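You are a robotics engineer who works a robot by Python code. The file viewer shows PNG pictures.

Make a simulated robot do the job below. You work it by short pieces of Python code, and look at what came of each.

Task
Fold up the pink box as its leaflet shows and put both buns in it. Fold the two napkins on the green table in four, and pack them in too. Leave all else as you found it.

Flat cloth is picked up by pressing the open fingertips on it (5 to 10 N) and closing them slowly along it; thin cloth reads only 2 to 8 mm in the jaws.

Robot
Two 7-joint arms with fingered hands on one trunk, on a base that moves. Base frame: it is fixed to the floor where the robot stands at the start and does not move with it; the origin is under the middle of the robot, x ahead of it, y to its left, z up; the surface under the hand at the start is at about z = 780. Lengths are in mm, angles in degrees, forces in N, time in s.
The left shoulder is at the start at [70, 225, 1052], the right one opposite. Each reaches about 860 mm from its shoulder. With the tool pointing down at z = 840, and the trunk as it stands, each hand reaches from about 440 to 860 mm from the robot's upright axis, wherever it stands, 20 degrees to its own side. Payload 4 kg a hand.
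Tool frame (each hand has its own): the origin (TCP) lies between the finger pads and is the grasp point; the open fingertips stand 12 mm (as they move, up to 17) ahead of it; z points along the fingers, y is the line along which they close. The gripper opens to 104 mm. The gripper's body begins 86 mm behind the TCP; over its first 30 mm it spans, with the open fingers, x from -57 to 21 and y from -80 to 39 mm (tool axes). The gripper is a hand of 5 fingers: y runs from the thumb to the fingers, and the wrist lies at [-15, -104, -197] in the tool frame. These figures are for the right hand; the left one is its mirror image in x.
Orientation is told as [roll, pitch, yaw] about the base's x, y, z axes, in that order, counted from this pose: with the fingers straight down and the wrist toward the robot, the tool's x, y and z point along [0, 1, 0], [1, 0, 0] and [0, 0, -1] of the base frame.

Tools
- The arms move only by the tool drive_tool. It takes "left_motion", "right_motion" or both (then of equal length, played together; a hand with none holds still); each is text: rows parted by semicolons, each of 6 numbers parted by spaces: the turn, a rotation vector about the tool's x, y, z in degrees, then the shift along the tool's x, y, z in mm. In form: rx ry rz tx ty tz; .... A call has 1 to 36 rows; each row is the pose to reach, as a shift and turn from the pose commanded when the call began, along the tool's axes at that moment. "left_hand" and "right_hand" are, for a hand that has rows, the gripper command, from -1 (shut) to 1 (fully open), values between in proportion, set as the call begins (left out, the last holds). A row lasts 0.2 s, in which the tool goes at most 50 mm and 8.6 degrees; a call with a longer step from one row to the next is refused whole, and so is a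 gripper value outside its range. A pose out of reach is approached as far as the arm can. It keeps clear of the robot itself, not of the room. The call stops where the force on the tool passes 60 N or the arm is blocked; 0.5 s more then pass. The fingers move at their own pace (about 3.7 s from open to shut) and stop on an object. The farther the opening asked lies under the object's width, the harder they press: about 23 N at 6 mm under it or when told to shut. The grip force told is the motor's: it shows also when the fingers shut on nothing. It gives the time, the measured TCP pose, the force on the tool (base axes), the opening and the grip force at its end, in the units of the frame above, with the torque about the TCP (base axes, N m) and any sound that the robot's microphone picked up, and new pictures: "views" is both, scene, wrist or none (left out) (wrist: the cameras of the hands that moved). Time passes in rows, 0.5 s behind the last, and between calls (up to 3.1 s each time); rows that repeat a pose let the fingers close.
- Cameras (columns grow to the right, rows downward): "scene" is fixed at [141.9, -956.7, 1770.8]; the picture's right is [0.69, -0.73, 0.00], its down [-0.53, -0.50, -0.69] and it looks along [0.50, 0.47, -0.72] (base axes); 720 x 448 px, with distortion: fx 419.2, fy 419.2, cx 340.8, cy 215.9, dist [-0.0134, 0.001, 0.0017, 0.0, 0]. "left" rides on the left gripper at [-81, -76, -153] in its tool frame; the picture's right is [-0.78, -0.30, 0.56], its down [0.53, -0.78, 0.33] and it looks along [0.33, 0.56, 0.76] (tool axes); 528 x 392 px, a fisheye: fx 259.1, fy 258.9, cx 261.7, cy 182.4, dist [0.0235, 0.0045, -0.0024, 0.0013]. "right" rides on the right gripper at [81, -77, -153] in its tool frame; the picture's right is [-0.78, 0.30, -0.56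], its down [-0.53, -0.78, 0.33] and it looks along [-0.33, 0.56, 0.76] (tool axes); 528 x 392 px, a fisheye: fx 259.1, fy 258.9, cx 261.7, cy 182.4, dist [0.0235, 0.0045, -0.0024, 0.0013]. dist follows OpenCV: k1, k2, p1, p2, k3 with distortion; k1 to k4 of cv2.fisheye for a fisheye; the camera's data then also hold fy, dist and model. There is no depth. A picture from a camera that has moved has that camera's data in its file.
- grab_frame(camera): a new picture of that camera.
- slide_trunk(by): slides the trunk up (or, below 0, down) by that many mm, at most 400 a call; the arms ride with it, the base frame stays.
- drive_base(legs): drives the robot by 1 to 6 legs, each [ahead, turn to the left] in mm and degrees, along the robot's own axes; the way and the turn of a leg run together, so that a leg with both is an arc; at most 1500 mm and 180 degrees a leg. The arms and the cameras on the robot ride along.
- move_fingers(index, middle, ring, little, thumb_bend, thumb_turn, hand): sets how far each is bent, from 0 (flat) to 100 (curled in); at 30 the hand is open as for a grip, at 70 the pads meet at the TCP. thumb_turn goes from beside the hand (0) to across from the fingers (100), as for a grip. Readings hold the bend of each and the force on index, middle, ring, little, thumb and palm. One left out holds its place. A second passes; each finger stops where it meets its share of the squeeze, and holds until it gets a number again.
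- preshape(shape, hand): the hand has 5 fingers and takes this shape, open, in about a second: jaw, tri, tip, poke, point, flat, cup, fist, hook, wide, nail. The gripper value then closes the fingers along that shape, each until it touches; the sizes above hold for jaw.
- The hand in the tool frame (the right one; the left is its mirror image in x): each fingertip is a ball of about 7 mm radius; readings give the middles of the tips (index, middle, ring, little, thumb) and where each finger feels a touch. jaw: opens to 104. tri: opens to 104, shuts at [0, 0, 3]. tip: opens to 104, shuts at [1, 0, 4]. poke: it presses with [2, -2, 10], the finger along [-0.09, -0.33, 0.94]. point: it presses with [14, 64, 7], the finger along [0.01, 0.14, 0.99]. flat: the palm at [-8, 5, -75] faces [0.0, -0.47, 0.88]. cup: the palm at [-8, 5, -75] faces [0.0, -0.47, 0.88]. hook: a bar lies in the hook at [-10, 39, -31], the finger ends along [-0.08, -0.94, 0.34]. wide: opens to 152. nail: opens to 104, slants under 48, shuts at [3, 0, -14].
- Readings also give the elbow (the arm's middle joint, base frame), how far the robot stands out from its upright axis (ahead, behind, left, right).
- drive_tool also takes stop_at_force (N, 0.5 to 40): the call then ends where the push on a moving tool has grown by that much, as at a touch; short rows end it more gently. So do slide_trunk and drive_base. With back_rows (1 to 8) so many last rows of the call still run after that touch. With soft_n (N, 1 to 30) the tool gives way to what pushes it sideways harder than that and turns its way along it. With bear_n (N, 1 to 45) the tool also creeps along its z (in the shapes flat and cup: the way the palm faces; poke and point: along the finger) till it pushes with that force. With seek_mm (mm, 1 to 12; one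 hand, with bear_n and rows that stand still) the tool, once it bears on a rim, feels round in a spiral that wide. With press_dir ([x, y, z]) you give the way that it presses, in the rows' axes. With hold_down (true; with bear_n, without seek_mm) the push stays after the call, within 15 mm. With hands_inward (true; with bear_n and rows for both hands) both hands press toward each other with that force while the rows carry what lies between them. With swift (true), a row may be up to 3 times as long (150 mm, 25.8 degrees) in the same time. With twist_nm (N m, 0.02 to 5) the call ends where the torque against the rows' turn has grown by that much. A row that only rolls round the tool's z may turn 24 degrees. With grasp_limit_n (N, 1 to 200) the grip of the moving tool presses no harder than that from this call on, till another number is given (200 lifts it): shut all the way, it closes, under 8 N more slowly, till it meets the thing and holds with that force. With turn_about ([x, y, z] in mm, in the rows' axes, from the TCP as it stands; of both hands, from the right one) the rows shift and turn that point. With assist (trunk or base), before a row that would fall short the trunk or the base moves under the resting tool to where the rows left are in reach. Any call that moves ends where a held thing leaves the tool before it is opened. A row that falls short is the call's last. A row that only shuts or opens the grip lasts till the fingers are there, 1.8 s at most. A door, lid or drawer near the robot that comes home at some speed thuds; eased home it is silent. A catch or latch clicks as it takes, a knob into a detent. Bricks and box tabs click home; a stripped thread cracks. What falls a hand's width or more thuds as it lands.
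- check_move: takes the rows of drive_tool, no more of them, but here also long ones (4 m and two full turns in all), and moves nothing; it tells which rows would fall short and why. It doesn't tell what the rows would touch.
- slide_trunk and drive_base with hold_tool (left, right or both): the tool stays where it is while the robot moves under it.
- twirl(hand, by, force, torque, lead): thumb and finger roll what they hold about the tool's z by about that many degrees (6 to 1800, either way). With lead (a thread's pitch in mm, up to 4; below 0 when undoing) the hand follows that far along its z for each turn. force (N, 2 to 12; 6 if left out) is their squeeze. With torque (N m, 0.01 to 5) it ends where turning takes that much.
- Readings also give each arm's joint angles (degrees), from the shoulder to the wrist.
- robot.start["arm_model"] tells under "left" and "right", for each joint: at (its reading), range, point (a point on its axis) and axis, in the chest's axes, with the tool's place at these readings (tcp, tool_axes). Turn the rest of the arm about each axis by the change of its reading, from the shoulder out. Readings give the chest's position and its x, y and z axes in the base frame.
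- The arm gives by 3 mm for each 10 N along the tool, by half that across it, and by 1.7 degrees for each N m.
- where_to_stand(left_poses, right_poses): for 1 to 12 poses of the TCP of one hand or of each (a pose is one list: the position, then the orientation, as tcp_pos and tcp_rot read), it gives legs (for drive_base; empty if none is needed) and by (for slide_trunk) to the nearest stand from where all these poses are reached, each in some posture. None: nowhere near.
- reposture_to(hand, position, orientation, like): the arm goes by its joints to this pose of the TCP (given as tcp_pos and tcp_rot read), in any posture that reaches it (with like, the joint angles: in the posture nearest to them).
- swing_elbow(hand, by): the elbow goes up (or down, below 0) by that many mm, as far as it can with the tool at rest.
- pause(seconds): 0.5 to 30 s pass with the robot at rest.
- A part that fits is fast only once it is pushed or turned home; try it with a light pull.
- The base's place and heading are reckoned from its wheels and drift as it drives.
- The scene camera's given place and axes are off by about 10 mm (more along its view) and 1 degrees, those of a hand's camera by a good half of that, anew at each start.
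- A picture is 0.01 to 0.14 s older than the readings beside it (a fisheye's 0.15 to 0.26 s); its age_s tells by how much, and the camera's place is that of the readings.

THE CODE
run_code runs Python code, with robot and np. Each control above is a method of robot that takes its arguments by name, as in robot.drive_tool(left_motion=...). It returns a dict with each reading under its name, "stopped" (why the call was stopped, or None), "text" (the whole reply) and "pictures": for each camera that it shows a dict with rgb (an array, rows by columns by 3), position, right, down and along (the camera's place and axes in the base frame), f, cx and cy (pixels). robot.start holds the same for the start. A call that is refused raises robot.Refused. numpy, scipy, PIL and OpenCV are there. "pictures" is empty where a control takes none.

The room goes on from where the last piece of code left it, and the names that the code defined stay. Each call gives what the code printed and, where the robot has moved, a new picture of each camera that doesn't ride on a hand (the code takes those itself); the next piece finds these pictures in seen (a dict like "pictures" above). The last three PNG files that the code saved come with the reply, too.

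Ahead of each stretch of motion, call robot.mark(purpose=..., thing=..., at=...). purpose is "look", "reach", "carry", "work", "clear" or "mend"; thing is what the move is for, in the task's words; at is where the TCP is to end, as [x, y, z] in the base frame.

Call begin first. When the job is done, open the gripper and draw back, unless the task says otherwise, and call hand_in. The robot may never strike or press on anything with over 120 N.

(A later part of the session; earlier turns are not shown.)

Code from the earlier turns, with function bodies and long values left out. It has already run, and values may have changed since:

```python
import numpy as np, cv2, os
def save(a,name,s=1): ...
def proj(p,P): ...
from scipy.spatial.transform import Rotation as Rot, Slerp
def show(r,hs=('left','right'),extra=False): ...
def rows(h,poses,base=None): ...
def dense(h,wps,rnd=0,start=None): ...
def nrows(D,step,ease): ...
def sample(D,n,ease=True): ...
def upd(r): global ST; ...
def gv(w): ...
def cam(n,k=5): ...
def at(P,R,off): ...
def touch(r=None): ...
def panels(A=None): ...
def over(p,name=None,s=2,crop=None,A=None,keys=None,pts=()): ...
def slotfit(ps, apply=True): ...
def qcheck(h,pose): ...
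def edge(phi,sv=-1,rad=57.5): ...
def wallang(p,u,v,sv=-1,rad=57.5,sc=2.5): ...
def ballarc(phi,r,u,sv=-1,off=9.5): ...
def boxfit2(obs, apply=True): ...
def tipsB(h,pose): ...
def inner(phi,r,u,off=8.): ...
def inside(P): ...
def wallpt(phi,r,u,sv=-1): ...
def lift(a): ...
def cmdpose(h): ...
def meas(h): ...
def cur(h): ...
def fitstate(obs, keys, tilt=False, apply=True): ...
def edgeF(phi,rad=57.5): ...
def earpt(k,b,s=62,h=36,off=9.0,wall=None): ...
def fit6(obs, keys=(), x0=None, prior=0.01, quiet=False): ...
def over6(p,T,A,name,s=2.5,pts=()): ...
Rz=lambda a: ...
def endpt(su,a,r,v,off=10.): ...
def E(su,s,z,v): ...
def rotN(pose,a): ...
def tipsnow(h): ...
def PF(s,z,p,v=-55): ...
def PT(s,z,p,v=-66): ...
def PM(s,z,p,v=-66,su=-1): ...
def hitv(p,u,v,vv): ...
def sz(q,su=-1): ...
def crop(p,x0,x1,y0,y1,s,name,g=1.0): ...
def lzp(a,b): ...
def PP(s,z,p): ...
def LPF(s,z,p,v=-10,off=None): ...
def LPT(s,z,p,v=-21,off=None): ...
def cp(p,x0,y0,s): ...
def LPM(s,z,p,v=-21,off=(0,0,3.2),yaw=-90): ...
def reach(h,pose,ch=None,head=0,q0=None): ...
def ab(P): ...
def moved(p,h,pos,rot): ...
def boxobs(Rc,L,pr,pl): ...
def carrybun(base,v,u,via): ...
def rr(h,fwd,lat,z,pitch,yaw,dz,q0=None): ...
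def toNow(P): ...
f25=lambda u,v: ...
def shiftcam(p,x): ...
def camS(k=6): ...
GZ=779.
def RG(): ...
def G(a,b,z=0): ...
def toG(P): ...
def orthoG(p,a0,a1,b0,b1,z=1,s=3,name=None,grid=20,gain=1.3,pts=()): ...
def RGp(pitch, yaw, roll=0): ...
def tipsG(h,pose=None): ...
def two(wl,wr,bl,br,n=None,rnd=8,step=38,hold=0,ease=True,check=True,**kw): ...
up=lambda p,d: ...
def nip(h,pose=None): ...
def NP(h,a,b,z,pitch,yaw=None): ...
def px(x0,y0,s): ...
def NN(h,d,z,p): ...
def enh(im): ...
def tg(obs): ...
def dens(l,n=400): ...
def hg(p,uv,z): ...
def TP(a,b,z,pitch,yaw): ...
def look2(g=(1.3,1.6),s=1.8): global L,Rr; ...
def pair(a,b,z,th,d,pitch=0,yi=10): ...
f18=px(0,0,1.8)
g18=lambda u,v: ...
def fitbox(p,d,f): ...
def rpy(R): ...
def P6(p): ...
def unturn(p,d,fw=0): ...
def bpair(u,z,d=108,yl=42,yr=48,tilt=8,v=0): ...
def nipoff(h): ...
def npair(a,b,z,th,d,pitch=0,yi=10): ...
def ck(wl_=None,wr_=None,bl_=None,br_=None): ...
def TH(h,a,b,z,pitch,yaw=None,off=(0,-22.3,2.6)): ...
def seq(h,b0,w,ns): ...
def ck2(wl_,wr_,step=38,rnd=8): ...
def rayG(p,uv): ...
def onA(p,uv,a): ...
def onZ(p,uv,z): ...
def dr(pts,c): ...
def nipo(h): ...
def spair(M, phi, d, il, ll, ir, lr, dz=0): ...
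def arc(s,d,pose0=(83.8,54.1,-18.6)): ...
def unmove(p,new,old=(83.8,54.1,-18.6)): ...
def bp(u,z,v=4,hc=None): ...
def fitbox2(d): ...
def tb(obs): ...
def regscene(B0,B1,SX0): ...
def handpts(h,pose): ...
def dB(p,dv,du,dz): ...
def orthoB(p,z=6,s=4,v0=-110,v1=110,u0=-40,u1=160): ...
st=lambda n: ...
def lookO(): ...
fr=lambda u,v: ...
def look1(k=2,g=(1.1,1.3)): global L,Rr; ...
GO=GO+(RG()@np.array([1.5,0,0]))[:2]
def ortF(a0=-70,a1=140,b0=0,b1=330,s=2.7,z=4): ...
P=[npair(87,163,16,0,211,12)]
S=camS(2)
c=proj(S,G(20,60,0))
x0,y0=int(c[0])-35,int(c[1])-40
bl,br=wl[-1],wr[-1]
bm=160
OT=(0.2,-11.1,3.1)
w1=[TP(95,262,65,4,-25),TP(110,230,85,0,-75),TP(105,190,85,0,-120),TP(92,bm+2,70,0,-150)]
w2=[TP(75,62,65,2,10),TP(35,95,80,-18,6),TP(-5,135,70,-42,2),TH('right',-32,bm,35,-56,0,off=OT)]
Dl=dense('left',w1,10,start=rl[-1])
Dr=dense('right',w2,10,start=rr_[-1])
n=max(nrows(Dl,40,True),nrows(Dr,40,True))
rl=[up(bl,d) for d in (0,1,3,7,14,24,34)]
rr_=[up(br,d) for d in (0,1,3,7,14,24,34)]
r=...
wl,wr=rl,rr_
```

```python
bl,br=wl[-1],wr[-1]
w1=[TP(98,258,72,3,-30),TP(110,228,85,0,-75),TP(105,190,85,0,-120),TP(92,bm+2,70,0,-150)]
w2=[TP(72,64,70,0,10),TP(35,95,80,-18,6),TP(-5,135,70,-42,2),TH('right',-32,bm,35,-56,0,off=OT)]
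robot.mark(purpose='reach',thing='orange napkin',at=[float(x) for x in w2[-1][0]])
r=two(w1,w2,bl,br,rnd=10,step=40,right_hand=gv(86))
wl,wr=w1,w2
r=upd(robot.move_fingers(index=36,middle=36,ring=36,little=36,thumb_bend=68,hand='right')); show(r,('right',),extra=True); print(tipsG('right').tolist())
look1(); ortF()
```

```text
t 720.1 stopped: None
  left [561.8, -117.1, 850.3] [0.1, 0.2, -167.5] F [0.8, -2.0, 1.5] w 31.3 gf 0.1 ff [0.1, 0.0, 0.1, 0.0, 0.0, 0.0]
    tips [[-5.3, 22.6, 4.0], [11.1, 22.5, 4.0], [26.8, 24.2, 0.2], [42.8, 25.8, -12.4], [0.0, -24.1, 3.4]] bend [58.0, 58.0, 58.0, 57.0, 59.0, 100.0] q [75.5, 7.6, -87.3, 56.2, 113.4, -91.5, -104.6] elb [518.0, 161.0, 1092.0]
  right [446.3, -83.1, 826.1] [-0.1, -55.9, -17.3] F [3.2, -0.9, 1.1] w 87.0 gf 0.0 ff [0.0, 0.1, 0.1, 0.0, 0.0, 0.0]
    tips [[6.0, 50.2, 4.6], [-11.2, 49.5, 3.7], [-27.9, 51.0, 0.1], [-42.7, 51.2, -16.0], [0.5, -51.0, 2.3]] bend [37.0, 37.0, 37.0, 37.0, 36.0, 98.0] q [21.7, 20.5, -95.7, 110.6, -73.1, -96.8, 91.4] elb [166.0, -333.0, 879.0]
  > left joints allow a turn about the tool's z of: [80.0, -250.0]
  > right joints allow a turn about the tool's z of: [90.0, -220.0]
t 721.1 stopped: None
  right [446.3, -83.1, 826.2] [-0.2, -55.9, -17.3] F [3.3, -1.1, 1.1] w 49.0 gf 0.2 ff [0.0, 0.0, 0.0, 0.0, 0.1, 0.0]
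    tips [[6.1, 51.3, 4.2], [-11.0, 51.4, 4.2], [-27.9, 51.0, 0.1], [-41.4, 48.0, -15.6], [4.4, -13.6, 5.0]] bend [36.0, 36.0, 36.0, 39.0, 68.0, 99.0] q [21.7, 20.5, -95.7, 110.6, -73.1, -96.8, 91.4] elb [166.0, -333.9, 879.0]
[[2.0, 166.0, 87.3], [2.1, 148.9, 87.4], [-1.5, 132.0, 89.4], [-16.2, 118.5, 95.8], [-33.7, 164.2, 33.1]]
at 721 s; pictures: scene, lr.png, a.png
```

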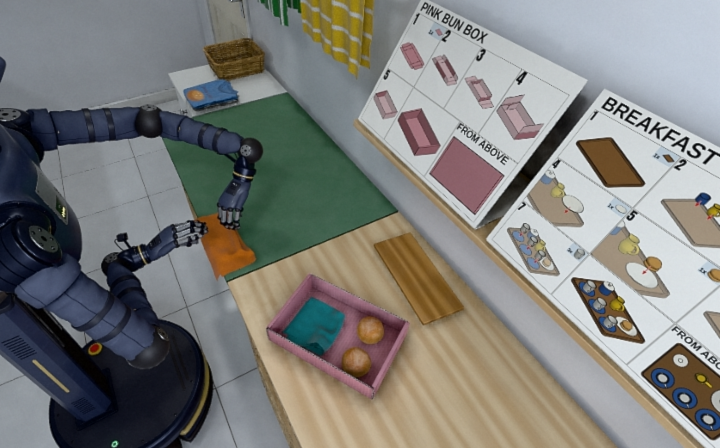

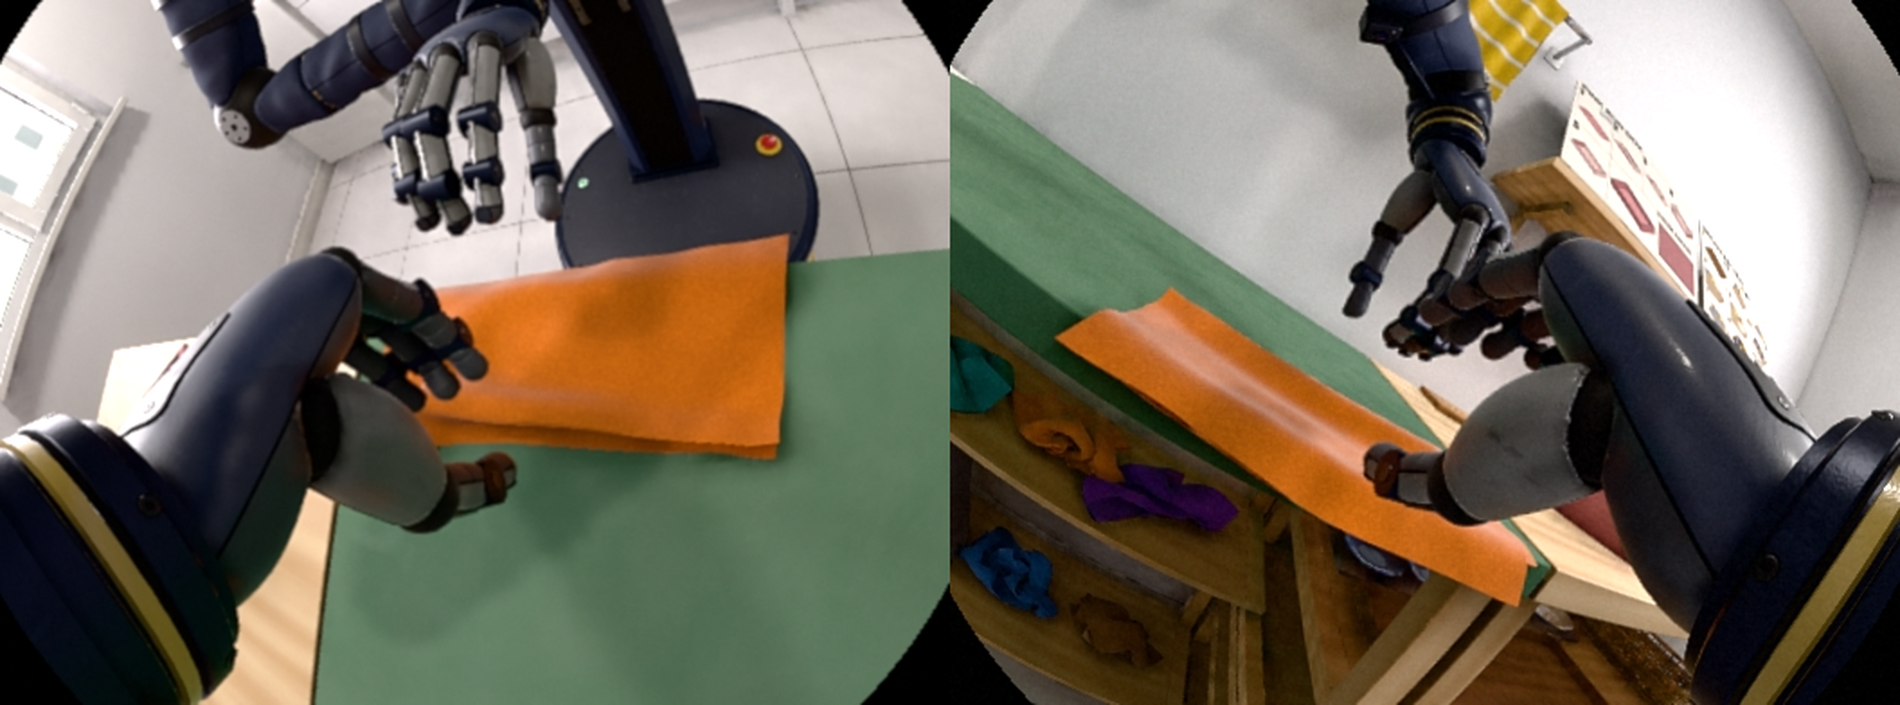

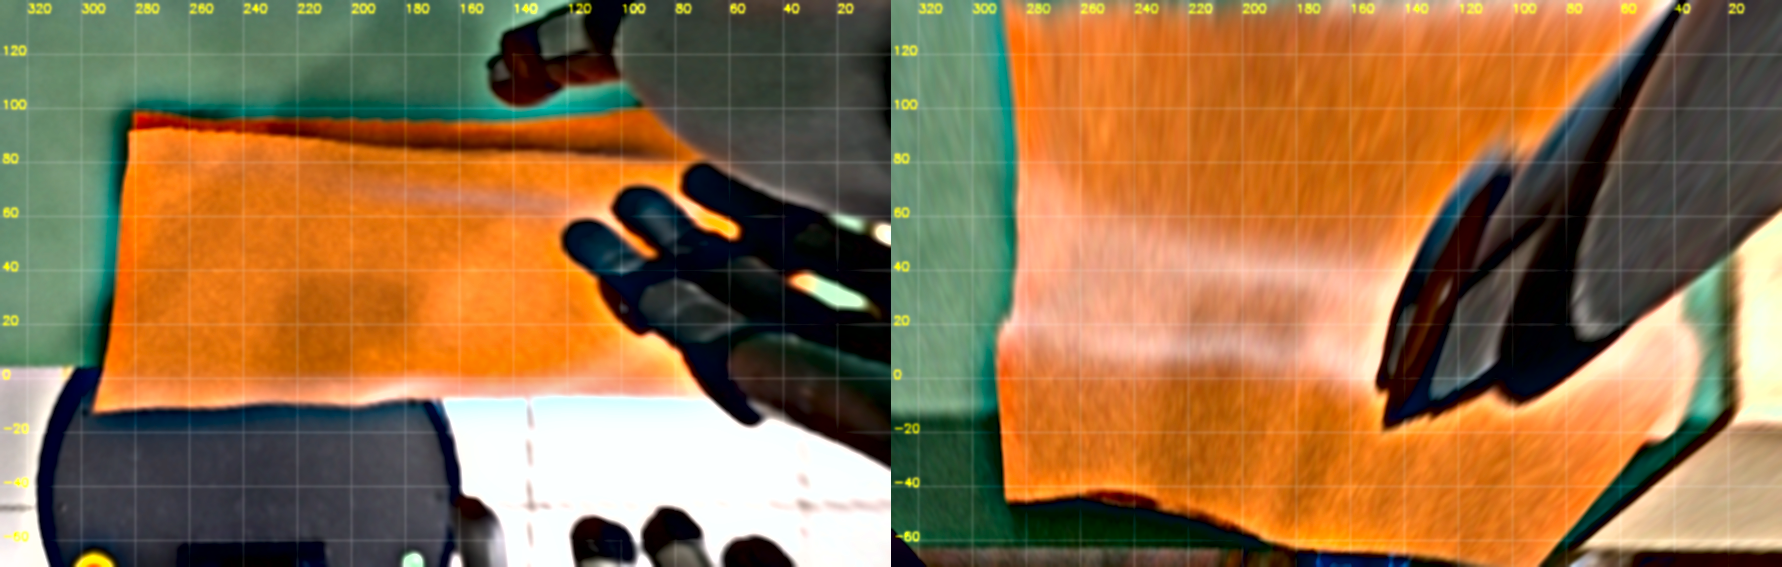

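```python
Rr=cam('right',6);L=cam('left',6)
def orthoA(p,a,b0,b1,z0,z1,s=4,gain=1.8):
    Zs=z1-np.arange(int((z1-z0)*s))/s; Bs=b1-np.arange(int((b1-b0)*s))/s
    Zz,Bb=np.meshgrid(Zs,Bs,indexing='ij'); W=np.stack([np.full_like(Zz,a),Bb,Zz],-1)@RG().T+np.r_[GO,GZ]
    uv=proj(p,W).astype(np.float32); im=cv2.remap(np.clip(np.asarray(p['rgb'],float)*gain,0,255).astype(np.uint8),uv[...,0],uv[...,1],cv2.INTER_CUBIC); o=im.copy()
    for v in range(int(np.ceil(z0/10)*10),int(z1),10): cv2.line(o,(0,int((z1-v)*s)),(im.shape[1],int((z1-v)*s)),(255,255,255),1)
    for u in range(int(np.ceil(b0/20)*20),int(b1),20): cv2.line(o,(int((b1-u)*s),0),(int((b1-u)*s),im.shape[0]),(255,255,255),1)
    im=cv2.addWeighted(im,.85,o,.15,0)
    for v in range(int(np.ceil(z0/10)*10),int(z1),10): cv2.putText(im,str(v),(2,int((z1-v)*s)),0,.4,(255,255,0),1)
    for u in range(int(np.ceil(b0/20)*20),int(b1),20): cv2.putText(im,str(u),(int((b1-u)*s),12),0,.4,(255,255,0),1)
    return im
save(np.vstack([orthoA(Rr,-16,0,360,-50,30,5),orthoA(Rr,1.5,0,360,-50,30,5)]),'a.png',1)
print(toG(Rr['position']).round(),toG(L['position']).round())
print(tg([(L,*f18(789,234)),(Rr,*g18(1056,338))]),tg([(L,*f18(779,443)),(Rr,*g18(1171,288))]))
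print([hg(L,f18(*uv),z) for uv in [(800,262),(940,250)] for z in (1,2.5)])
```

```text
[-196.  238.   70.] [115. 272. 230.]
(array([-18.5, 296.3,  -7.4]), array([0.6, 0.6])) (array([ 92.7, 281.4,  13.3]), array([0.7, 0.7]))
[[2.7, 299.4], [3.4, 299.2], [3.0, 377.0], [3.7, 376.3]]
at 721 s; pictures: a.png
```

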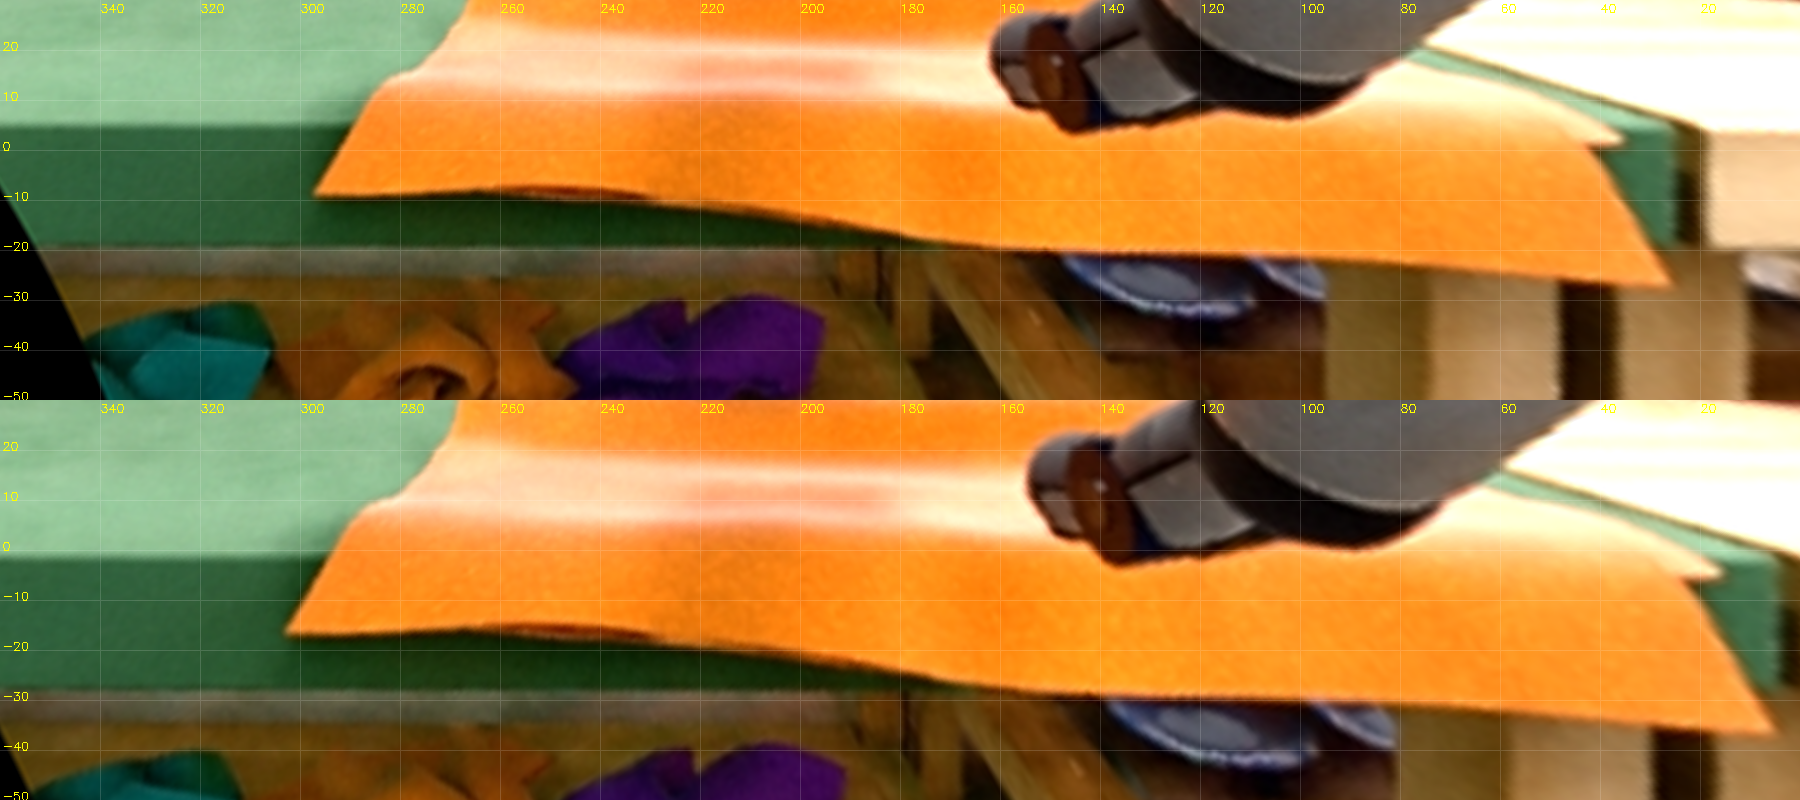

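```python
bl=wl[-1]
def LTH(a,b,z,yaw=-140,tilt=-12): return at(G(a,b,z),RGp(0,yaw)@Rot.from_euler('x',tilt,degrees=True).as_matrix(),(0,-24.1,3.2))
for yw in (-150,-130,-110):
    w=[LTH(92,90,50,yw),LTH(84,45,30,yw),LTH(83,44,9.5,yw),LTH(110,44,9.5,yw),LTH(110,46,40,yw)]
    print(yw,ck(w)); print(tipsG('left',w[2]).tolist())
```

```text
-150 left hand would fall short: row 2, 3, 4, 5 (row 2: the arm would meet the robot's body; short by 14.0 mm and 0.0 degrees; no clear posture reaches the last pose from here; it does with the base 100.0 mm ahead and 0.0 to the left; it does with the tool turned by [-16.0, -25.0, 4.0] degrees about the base axes
[[40.6, 25.7, 18.4], [48.9, 11.5, 18.4], [56.0, -2.5, 22.5], [64.9, -15.8, 35.1], [83.0, 44.0, 9.3]]
-130 every row is in reach
[[49.5, 12.3, 18.4], [62.1, 1.8, 18.4], [73.6, -8.9, 22.5], [86.5, -18.4, 35.1], [83.0, 44.0, 9.3]]
-110 every row is in reach
[[62.3, 2.7, 18.4], [77.8, -2.8, 18.4], [92.2, -9.0, 22.5], [107.6, -13.5, 35.1], [83.0, 44.0, 9.3]]
at 721 s; pictures: scene
```

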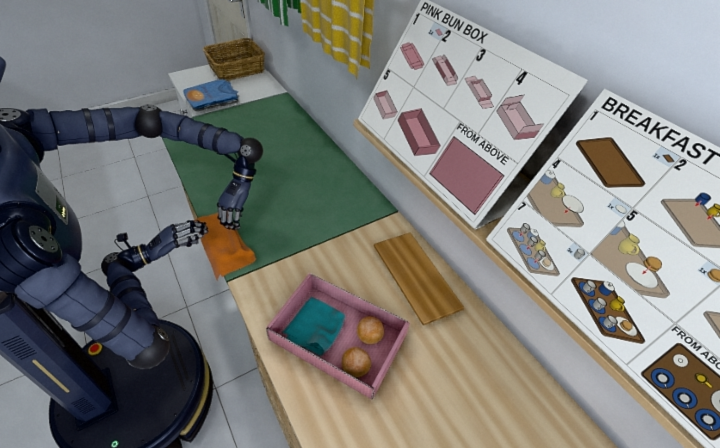

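```python
w=[LTH(98,100,55,-135,-4),LTH(84,46,36,-126,-6),LTH(83,44,20,-125,-6)]
p1=sample(dense('left',w,8,start=bl),9)
p2=[LTH(a,44,z,-125,-6) for a,z in [(83,13),(83,9.5),(85,9.3),(91,9.3),(98,9.3),(105,9.3),(110,9.3)]]
wl=p1+p2; print(ck(wl))
robot.mark(purpose='work',thing='orange napkin',at=[float(x) for x in wl[-1][0]])
r=upd(robot.drive_tool(left_motion=rows('left',wl,base=bl))); show(r,('left',),extra=True); print(tipsG('left').tolist())
look1(3)
i1=orthoG(L,-40,150,0,330,z=4,s=3,gain=1.3)
save(enh(i1),'b.png',1); save(orthoA(Rr,-14,0,360,-50,30,5),'a.png',1)
```

```text
every row is in reach
t 724.6 stopped: None
  left [524.9, -249.6, 795.9] [0.2, -6.0, -142.7] F [-0.1, -2.4, 0.1] w 33.7 gf 0.0 ff [0.0, 0.0, 0.0, 0.1, 0.1, 0.0]
    tips [[-5.3, 22.6, 4.0], [11.1, 22.5, 4.0], [26.8, 24.2, 0.2], [42.8, 25.8, -12.4], [1.0, -25.0, 2.9]] bend [58.0, 58.0, 58.0, 57.0, 56.0, 100.0] q [68.3, -10.1, -85.1, 34.1, 114.9, -74.8, -92.8] elb [471.0, 69.0, 1056.0]
  > left joints allow a turn about the tool's z of: [10.0, -50.0]
[[77.3, 9.0, 15.3], [90.7, -0.4, 15.3], [102.8, -10.5, 19.3], [115.7, -19.9, 32.1], [109.8, 44.1, 11.4]]
at 725 s; pictures: scene, lr.png, b.png, a.png
```

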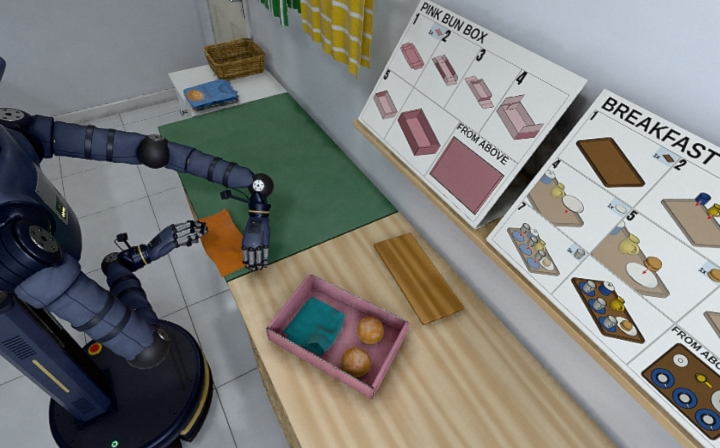

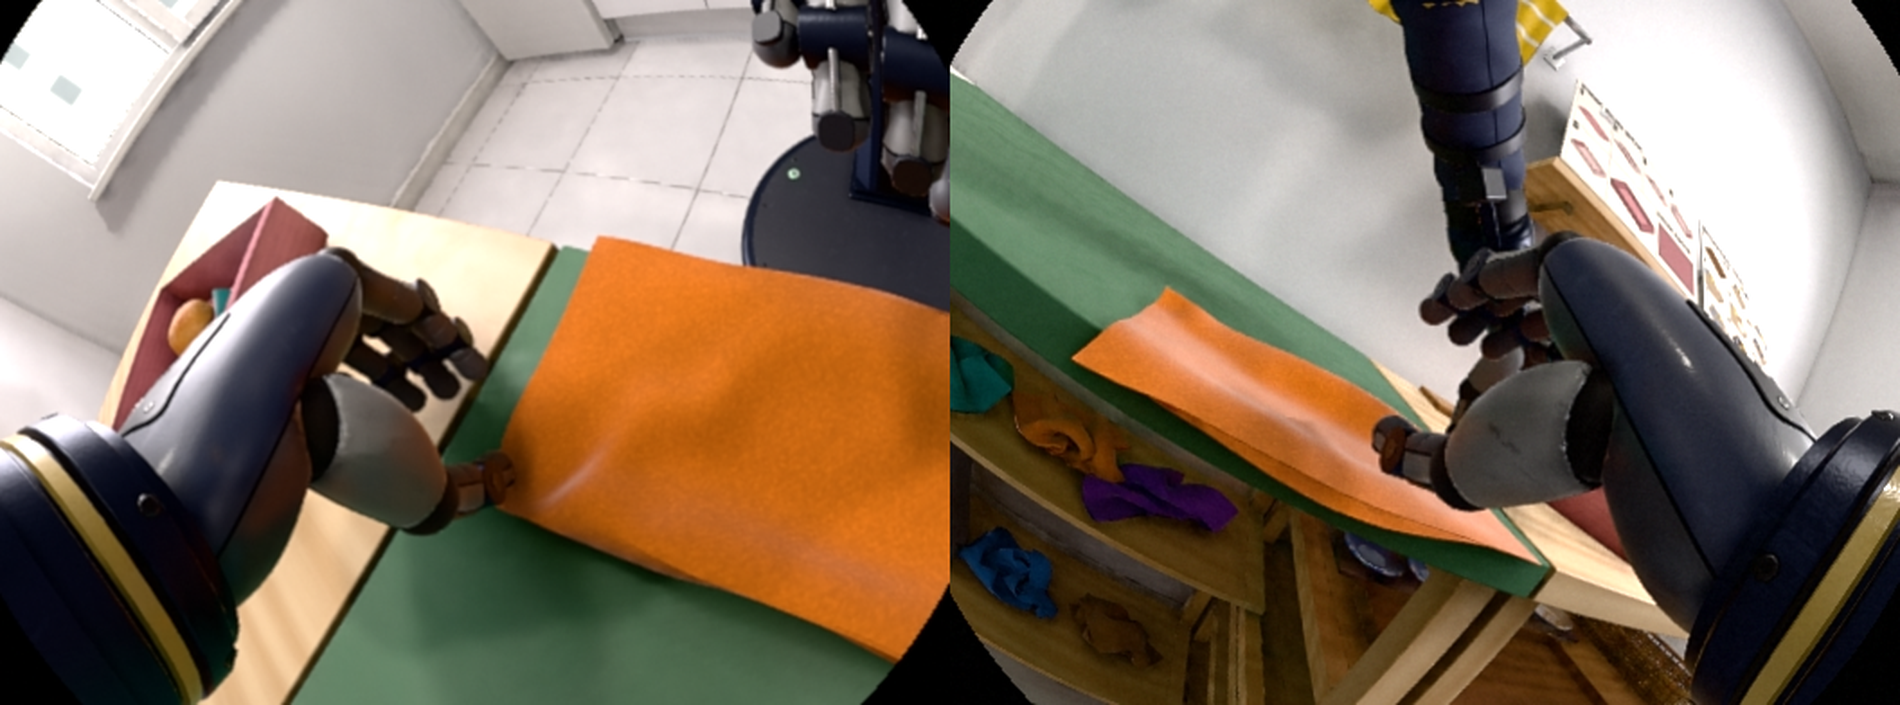

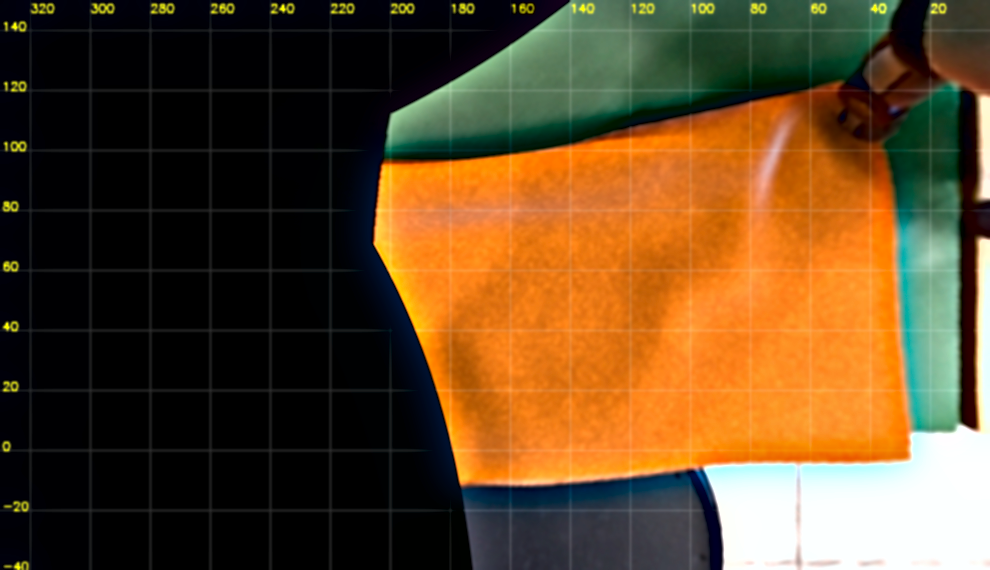

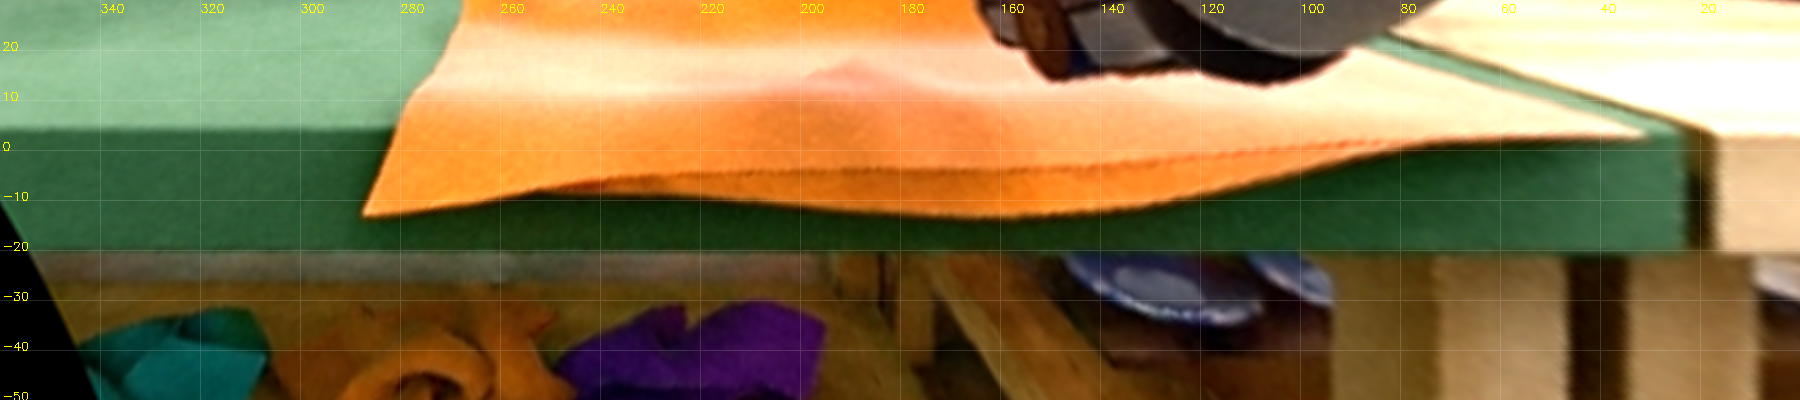

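```python
bl,br=wl[-1],wr[-1]; bm=158
w1=[LTH(110,44,34,-125,-6),TP(100,90,58,0,-138),TP(96,bm,48,0,-150)]
w2=[TH('right',-32,bm+1,10,-56,0,off=OT),TH('right',-32,bm,-20,-56,0,off=OT),TH('right',-31,bm,-36,-56,0,off=OT)]
robot.mark(purpose='reach',thing='orange napkin',at=[float(x) for x in w2[-1][0]])
r=two(w1,w2,bl,br,rnd=6,step=26); wl,wr=w1,w2
print(tipsG('right').tolist(),tipsG('left').tolist())
look1(3)
i1=orthoG(L,-40,150,0,330,z=4,s=3,gain=1.3)
save(enh(i1),'b.png',1); save(orthoA(Rr,-12,0,360,-50,30,5),'a.png',1)
```

```text
t 727.0 stopped: None
  left [564.8, -122.5, 827.7] [-0.1, 0.2, -167.4] F [-1.6, -4.0, 2.1] w 33.0 gf 0.0 ff [0.0, 0.0, 0.1, 0.0, 0.0, 0.1]
    tips [[-5.3, 22.6, 4.0], [11.1, 22.5, 4.0], [26.8, 24.2, 0.2], [42.8, 25.8, -12.4], [0.2, -23.6, 3.2]] bend [58.0, 58.0, 58.0, 57.0, 57.0, 100.0] q [74.3, 5.1, -89.2, 51.1, 113.5, -90.5, -107.8] elb [512.0, 147.0, 1085.0]
  right [446.7, -84.9, 755.2] [-0.1, -55.9, -17.3] F [1.6, -0.5, 0.6] w 46.6 gf 0.0 ff [0.1, 0.0, 0.0, 0.0, 0.0, 0.0]
    tips [[6.1, 51.3, 4.2], [-11.0, 51.4, 4.2], [-27.9, 51.0, 0.1], [-43.3, 51.7, -16.3], [4.5, -11.0, 3.0]] bend [36.0, 36.0, 36.0, 36.0, 68.0, 99.0] q [19.2, 18.6, -96.9, 96.4, -74.4, -94.9, 103.5] elb [157.0, -320.0, 872.0]
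  > left joints allow a turn about the tool's z of: [70.0, -260.0]
  > right joints allow a turn about the tool's z of: [100.0, -210.0]
[[3.0, 164.4, 16.3], [3.0, 147.3, 16.4], [-0.6, 130.4, 18.4], [-13.7, 115.0, 28.2], [-33.0, 162.7, -34.6]] [[72.5, 151.1, 44.6], [80.8, 137.0, 44.6], [87.2, 122.5, 48.4], [93.8, 107.8, 60.9], [115.2, 169.5, 45.6]]
at 727 s; pictures: scene, lr.png, b.png, a.png
```

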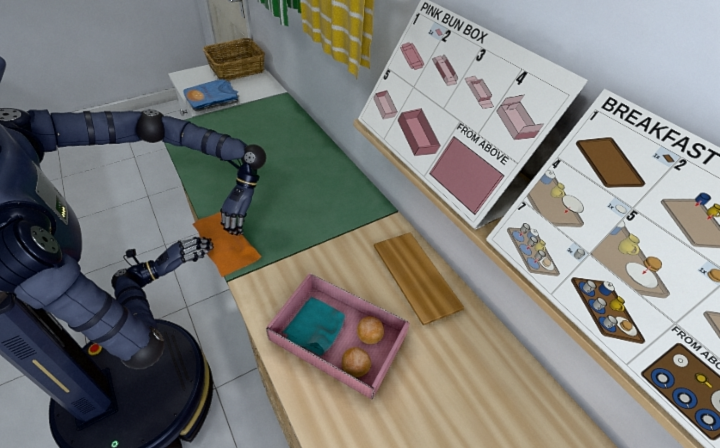

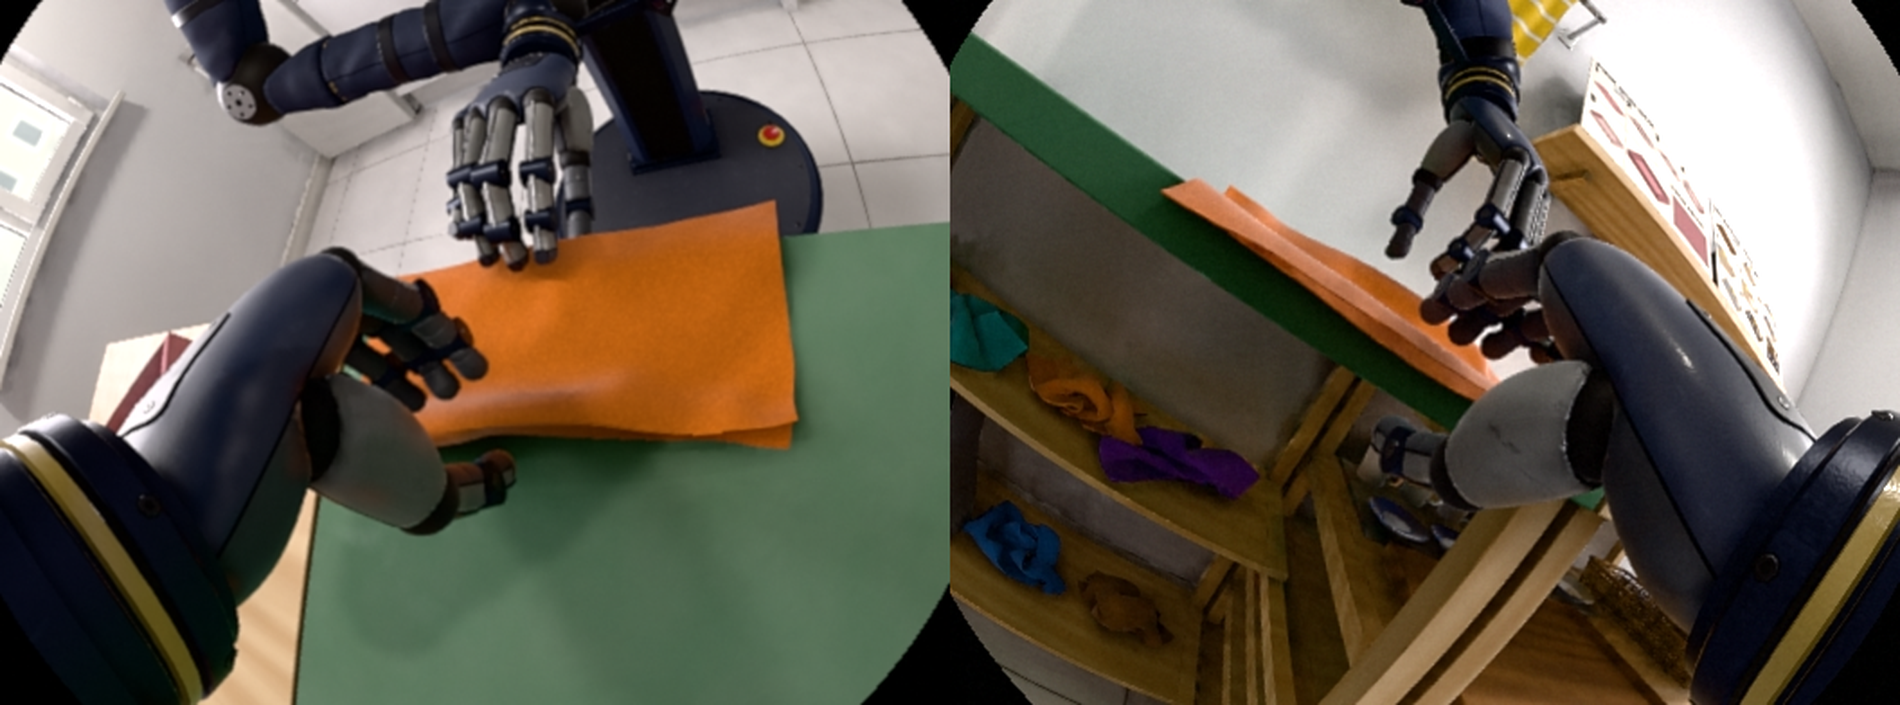

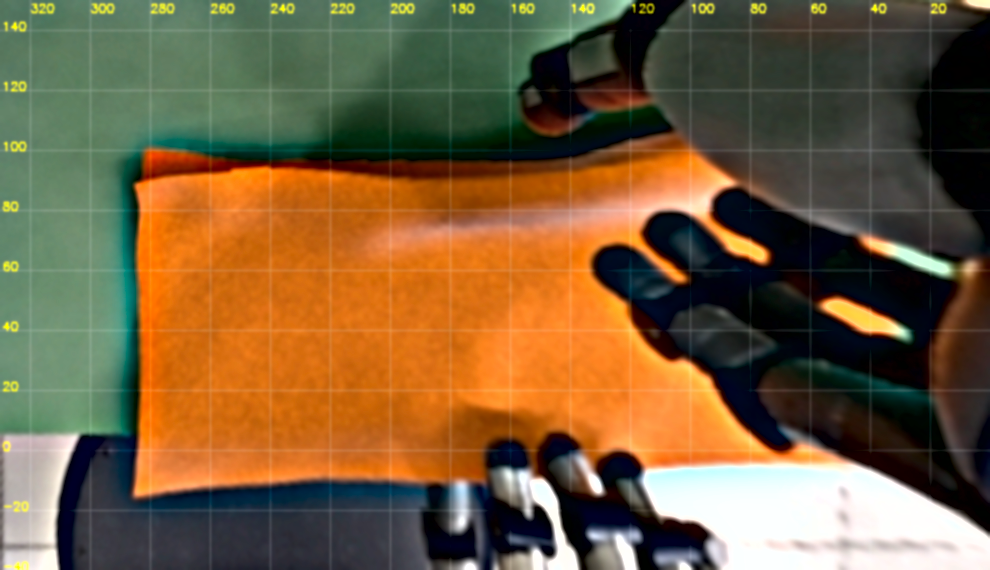

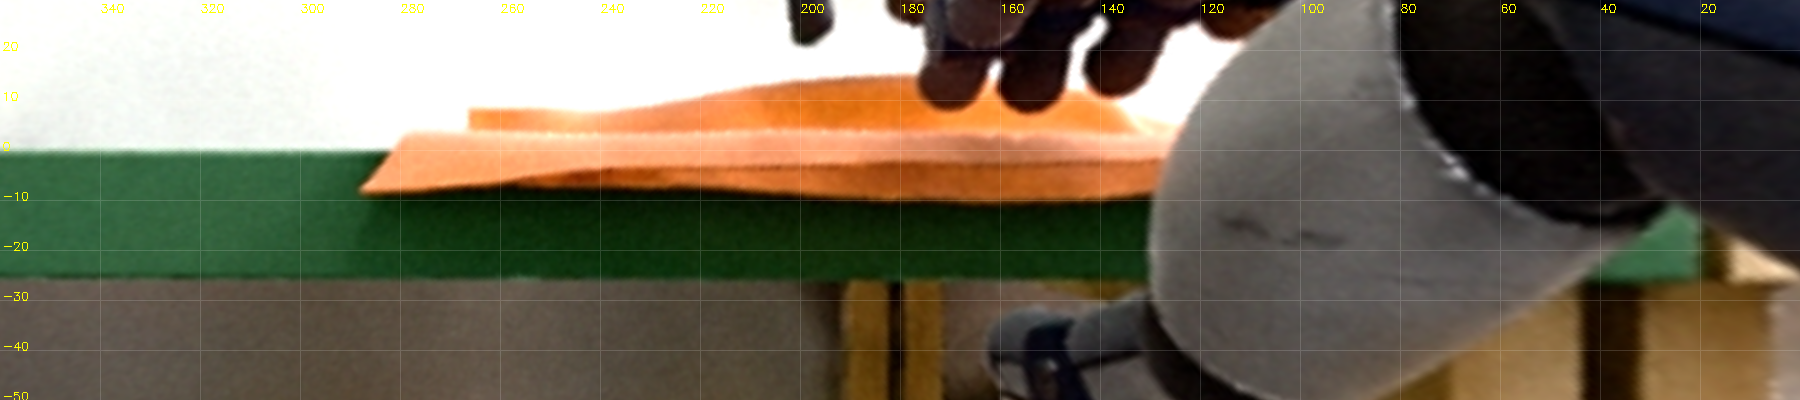

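```python
br=meas('right')
wr=[TH('right',a,bm,z,-56,0,off=OT) for a,z in [(-24,-35),(-14,-34),(-9,-30),(-7.5,-22),(-7,-12),(-6.5,-4),(-6,0)]]
robot.mark(purpose='reach',thing='orange napkin',at=[float(x) for x in wr[-1][0]])
r=upd(robot.drive_tool(right_motion=rows('right',wr,base=br))); show(r,('right',),extra=True); print(tipsG('right').tolist())
look1(3)
a=np.clip(L['rgb'][60:200,230:370]*1.5,0,255); b=np.clip(Rr['rgb'][150:290,170:310]*2,0,255); save(np.hstack([a,b]),'b.png',6.5)
```

```text
t 728.7 stopped: None
  right [472.2, -93.9, 790.8] [0.6, -56.1, -17.9] F [0.3, -0.1, -2.8] w 46.6 gf 0.1 ff [0.0, 0.0, 0.1, 0.1, 0.0, 0.0]
    tips [[6.1, 51.3, 4.2], [-11.0, 51.4, 4.2], [-27.9, 51.0, 0.1], [-43.3, 51.7, -16.3], [4.5, -11.0, 3.0]] bend [36.0, 36.0, 36.0, 36.0, 68.0, 99.0] q [21.9, 20.2, -93.6, 102.2, -72.0, -92.6, 98.9] elb [169.0, -333.0, 880.0]
  > right joints allow a turn about the tool's z of: [100.0, -200.0]
[[29.8, 163.2, 52.1], [29.9, 146.1, 52.1], [26.3, 129.2, 53.9], [13.1, 113.7, 63.5], [-5.9, 161.8, 1.0]]
at 729 s; pictures: scene, lr.png, b.png
```

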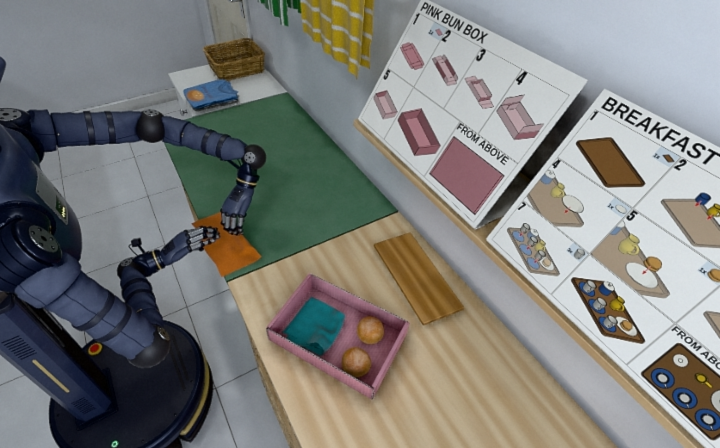

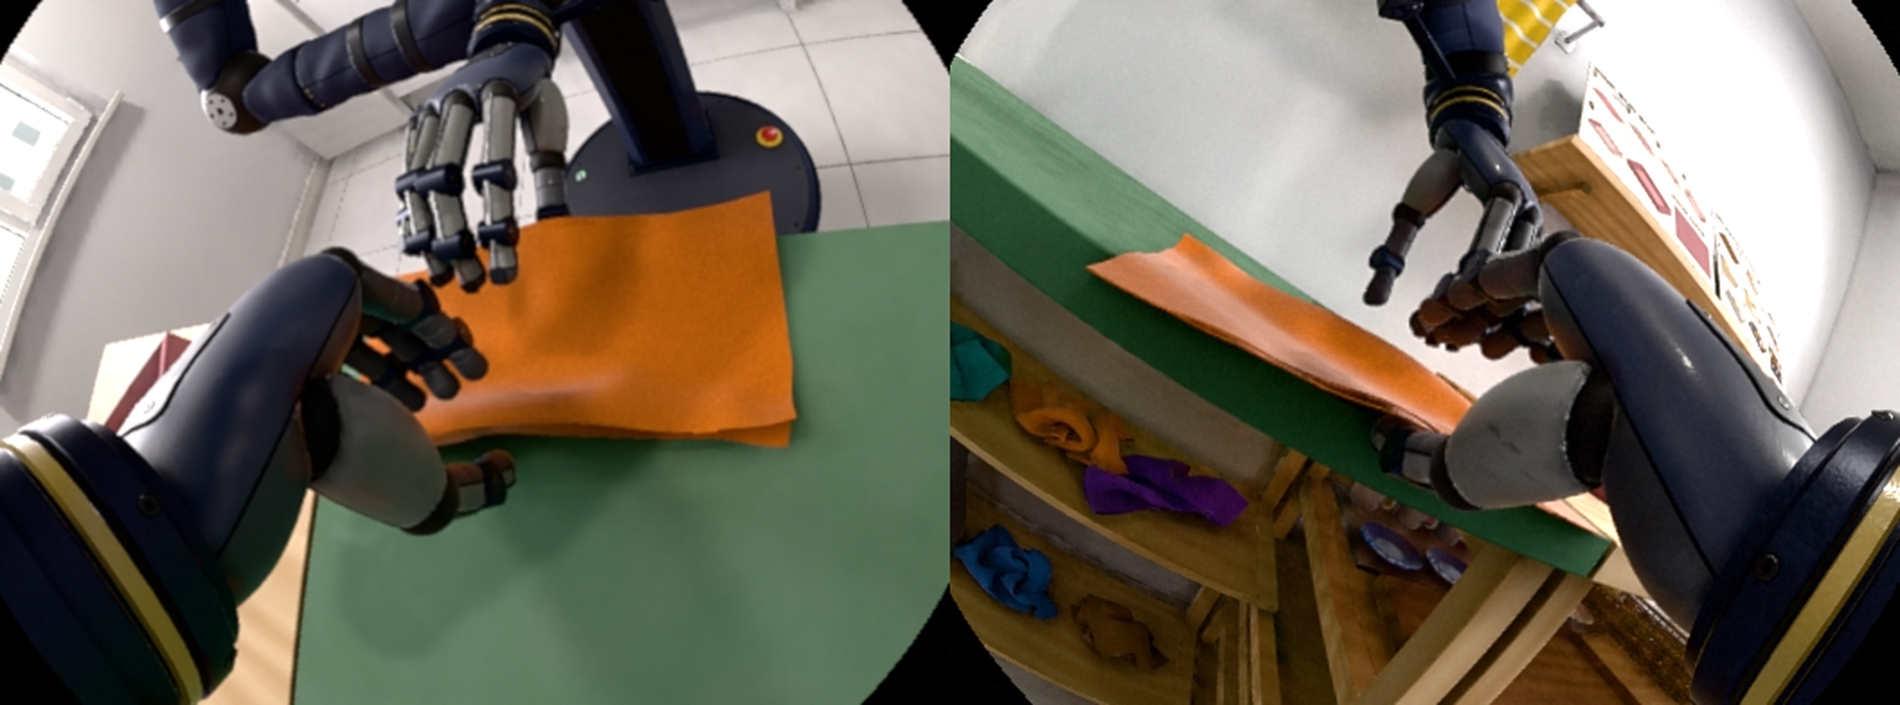

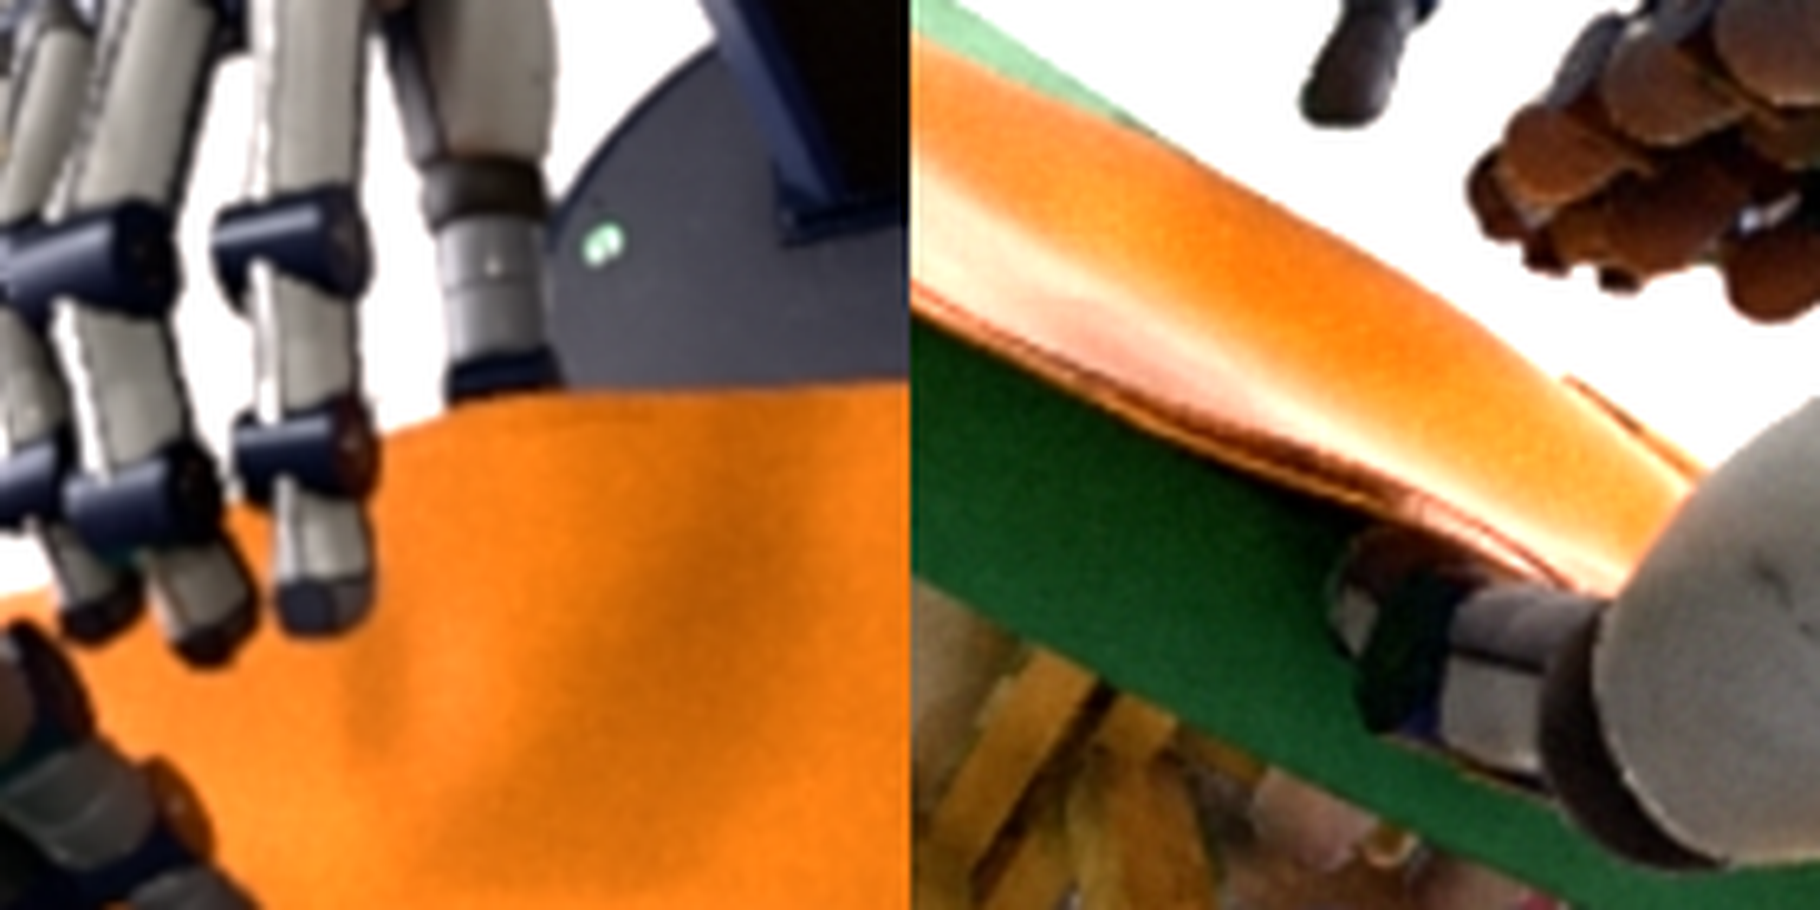

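```python
robot.mark(purpose='work',thing='orange napkin',at=[float(x) for x in wr[-1][0]])
r=upd(robot.move_fingers(index=75,middle=75,ring=68,little=68,thumb_turn=100,hand='right')); show(r,('right',),extra=True); print(tipsG('right').tolist())
look1(3)
a=np.clip(L['rgb'][60:200,230:370]*1.5,0,255); b=np.clip(Rr['rgb'][150:290,170:310]*2,0,255); save(np.hstack([a,b]),'b.png',6.5)
```

```text
t 730.0 stopped: None
  right [472.1, -93.9, 790.5] [0.6, -56.2, -17.9] F [0.1, 0.1, -2.8] w 15.0 gf 0.1 ff [0.1, 0.0, 0.0, 0.1, 0.0, 0.1]
    tips [[7.4, 19.2, 4.4], [-11.5, 24.0, 1.3], [-29.3, 26.0, 2.5], [-47.5, 22.9, -9.9], [-0.9, -10.5, 2.0]] bend [60.0, 58.0, 55.0, 57.0, 67.0, 100.0] q [21.9, 20.2, -93.7, 102.2, -72.0, -92.6, 99.0] elb [168.0, -332.0, 879.0]
[[12.0, 164.6, 25.1], [12.1, 145.7, 30.7], [14.2, 127.9, 31.5], [2.2, 109.6, 35.8], [-6.5, 156.4, 1.7]]
at 730 s; pictures: scene, lr.png, b.png
```

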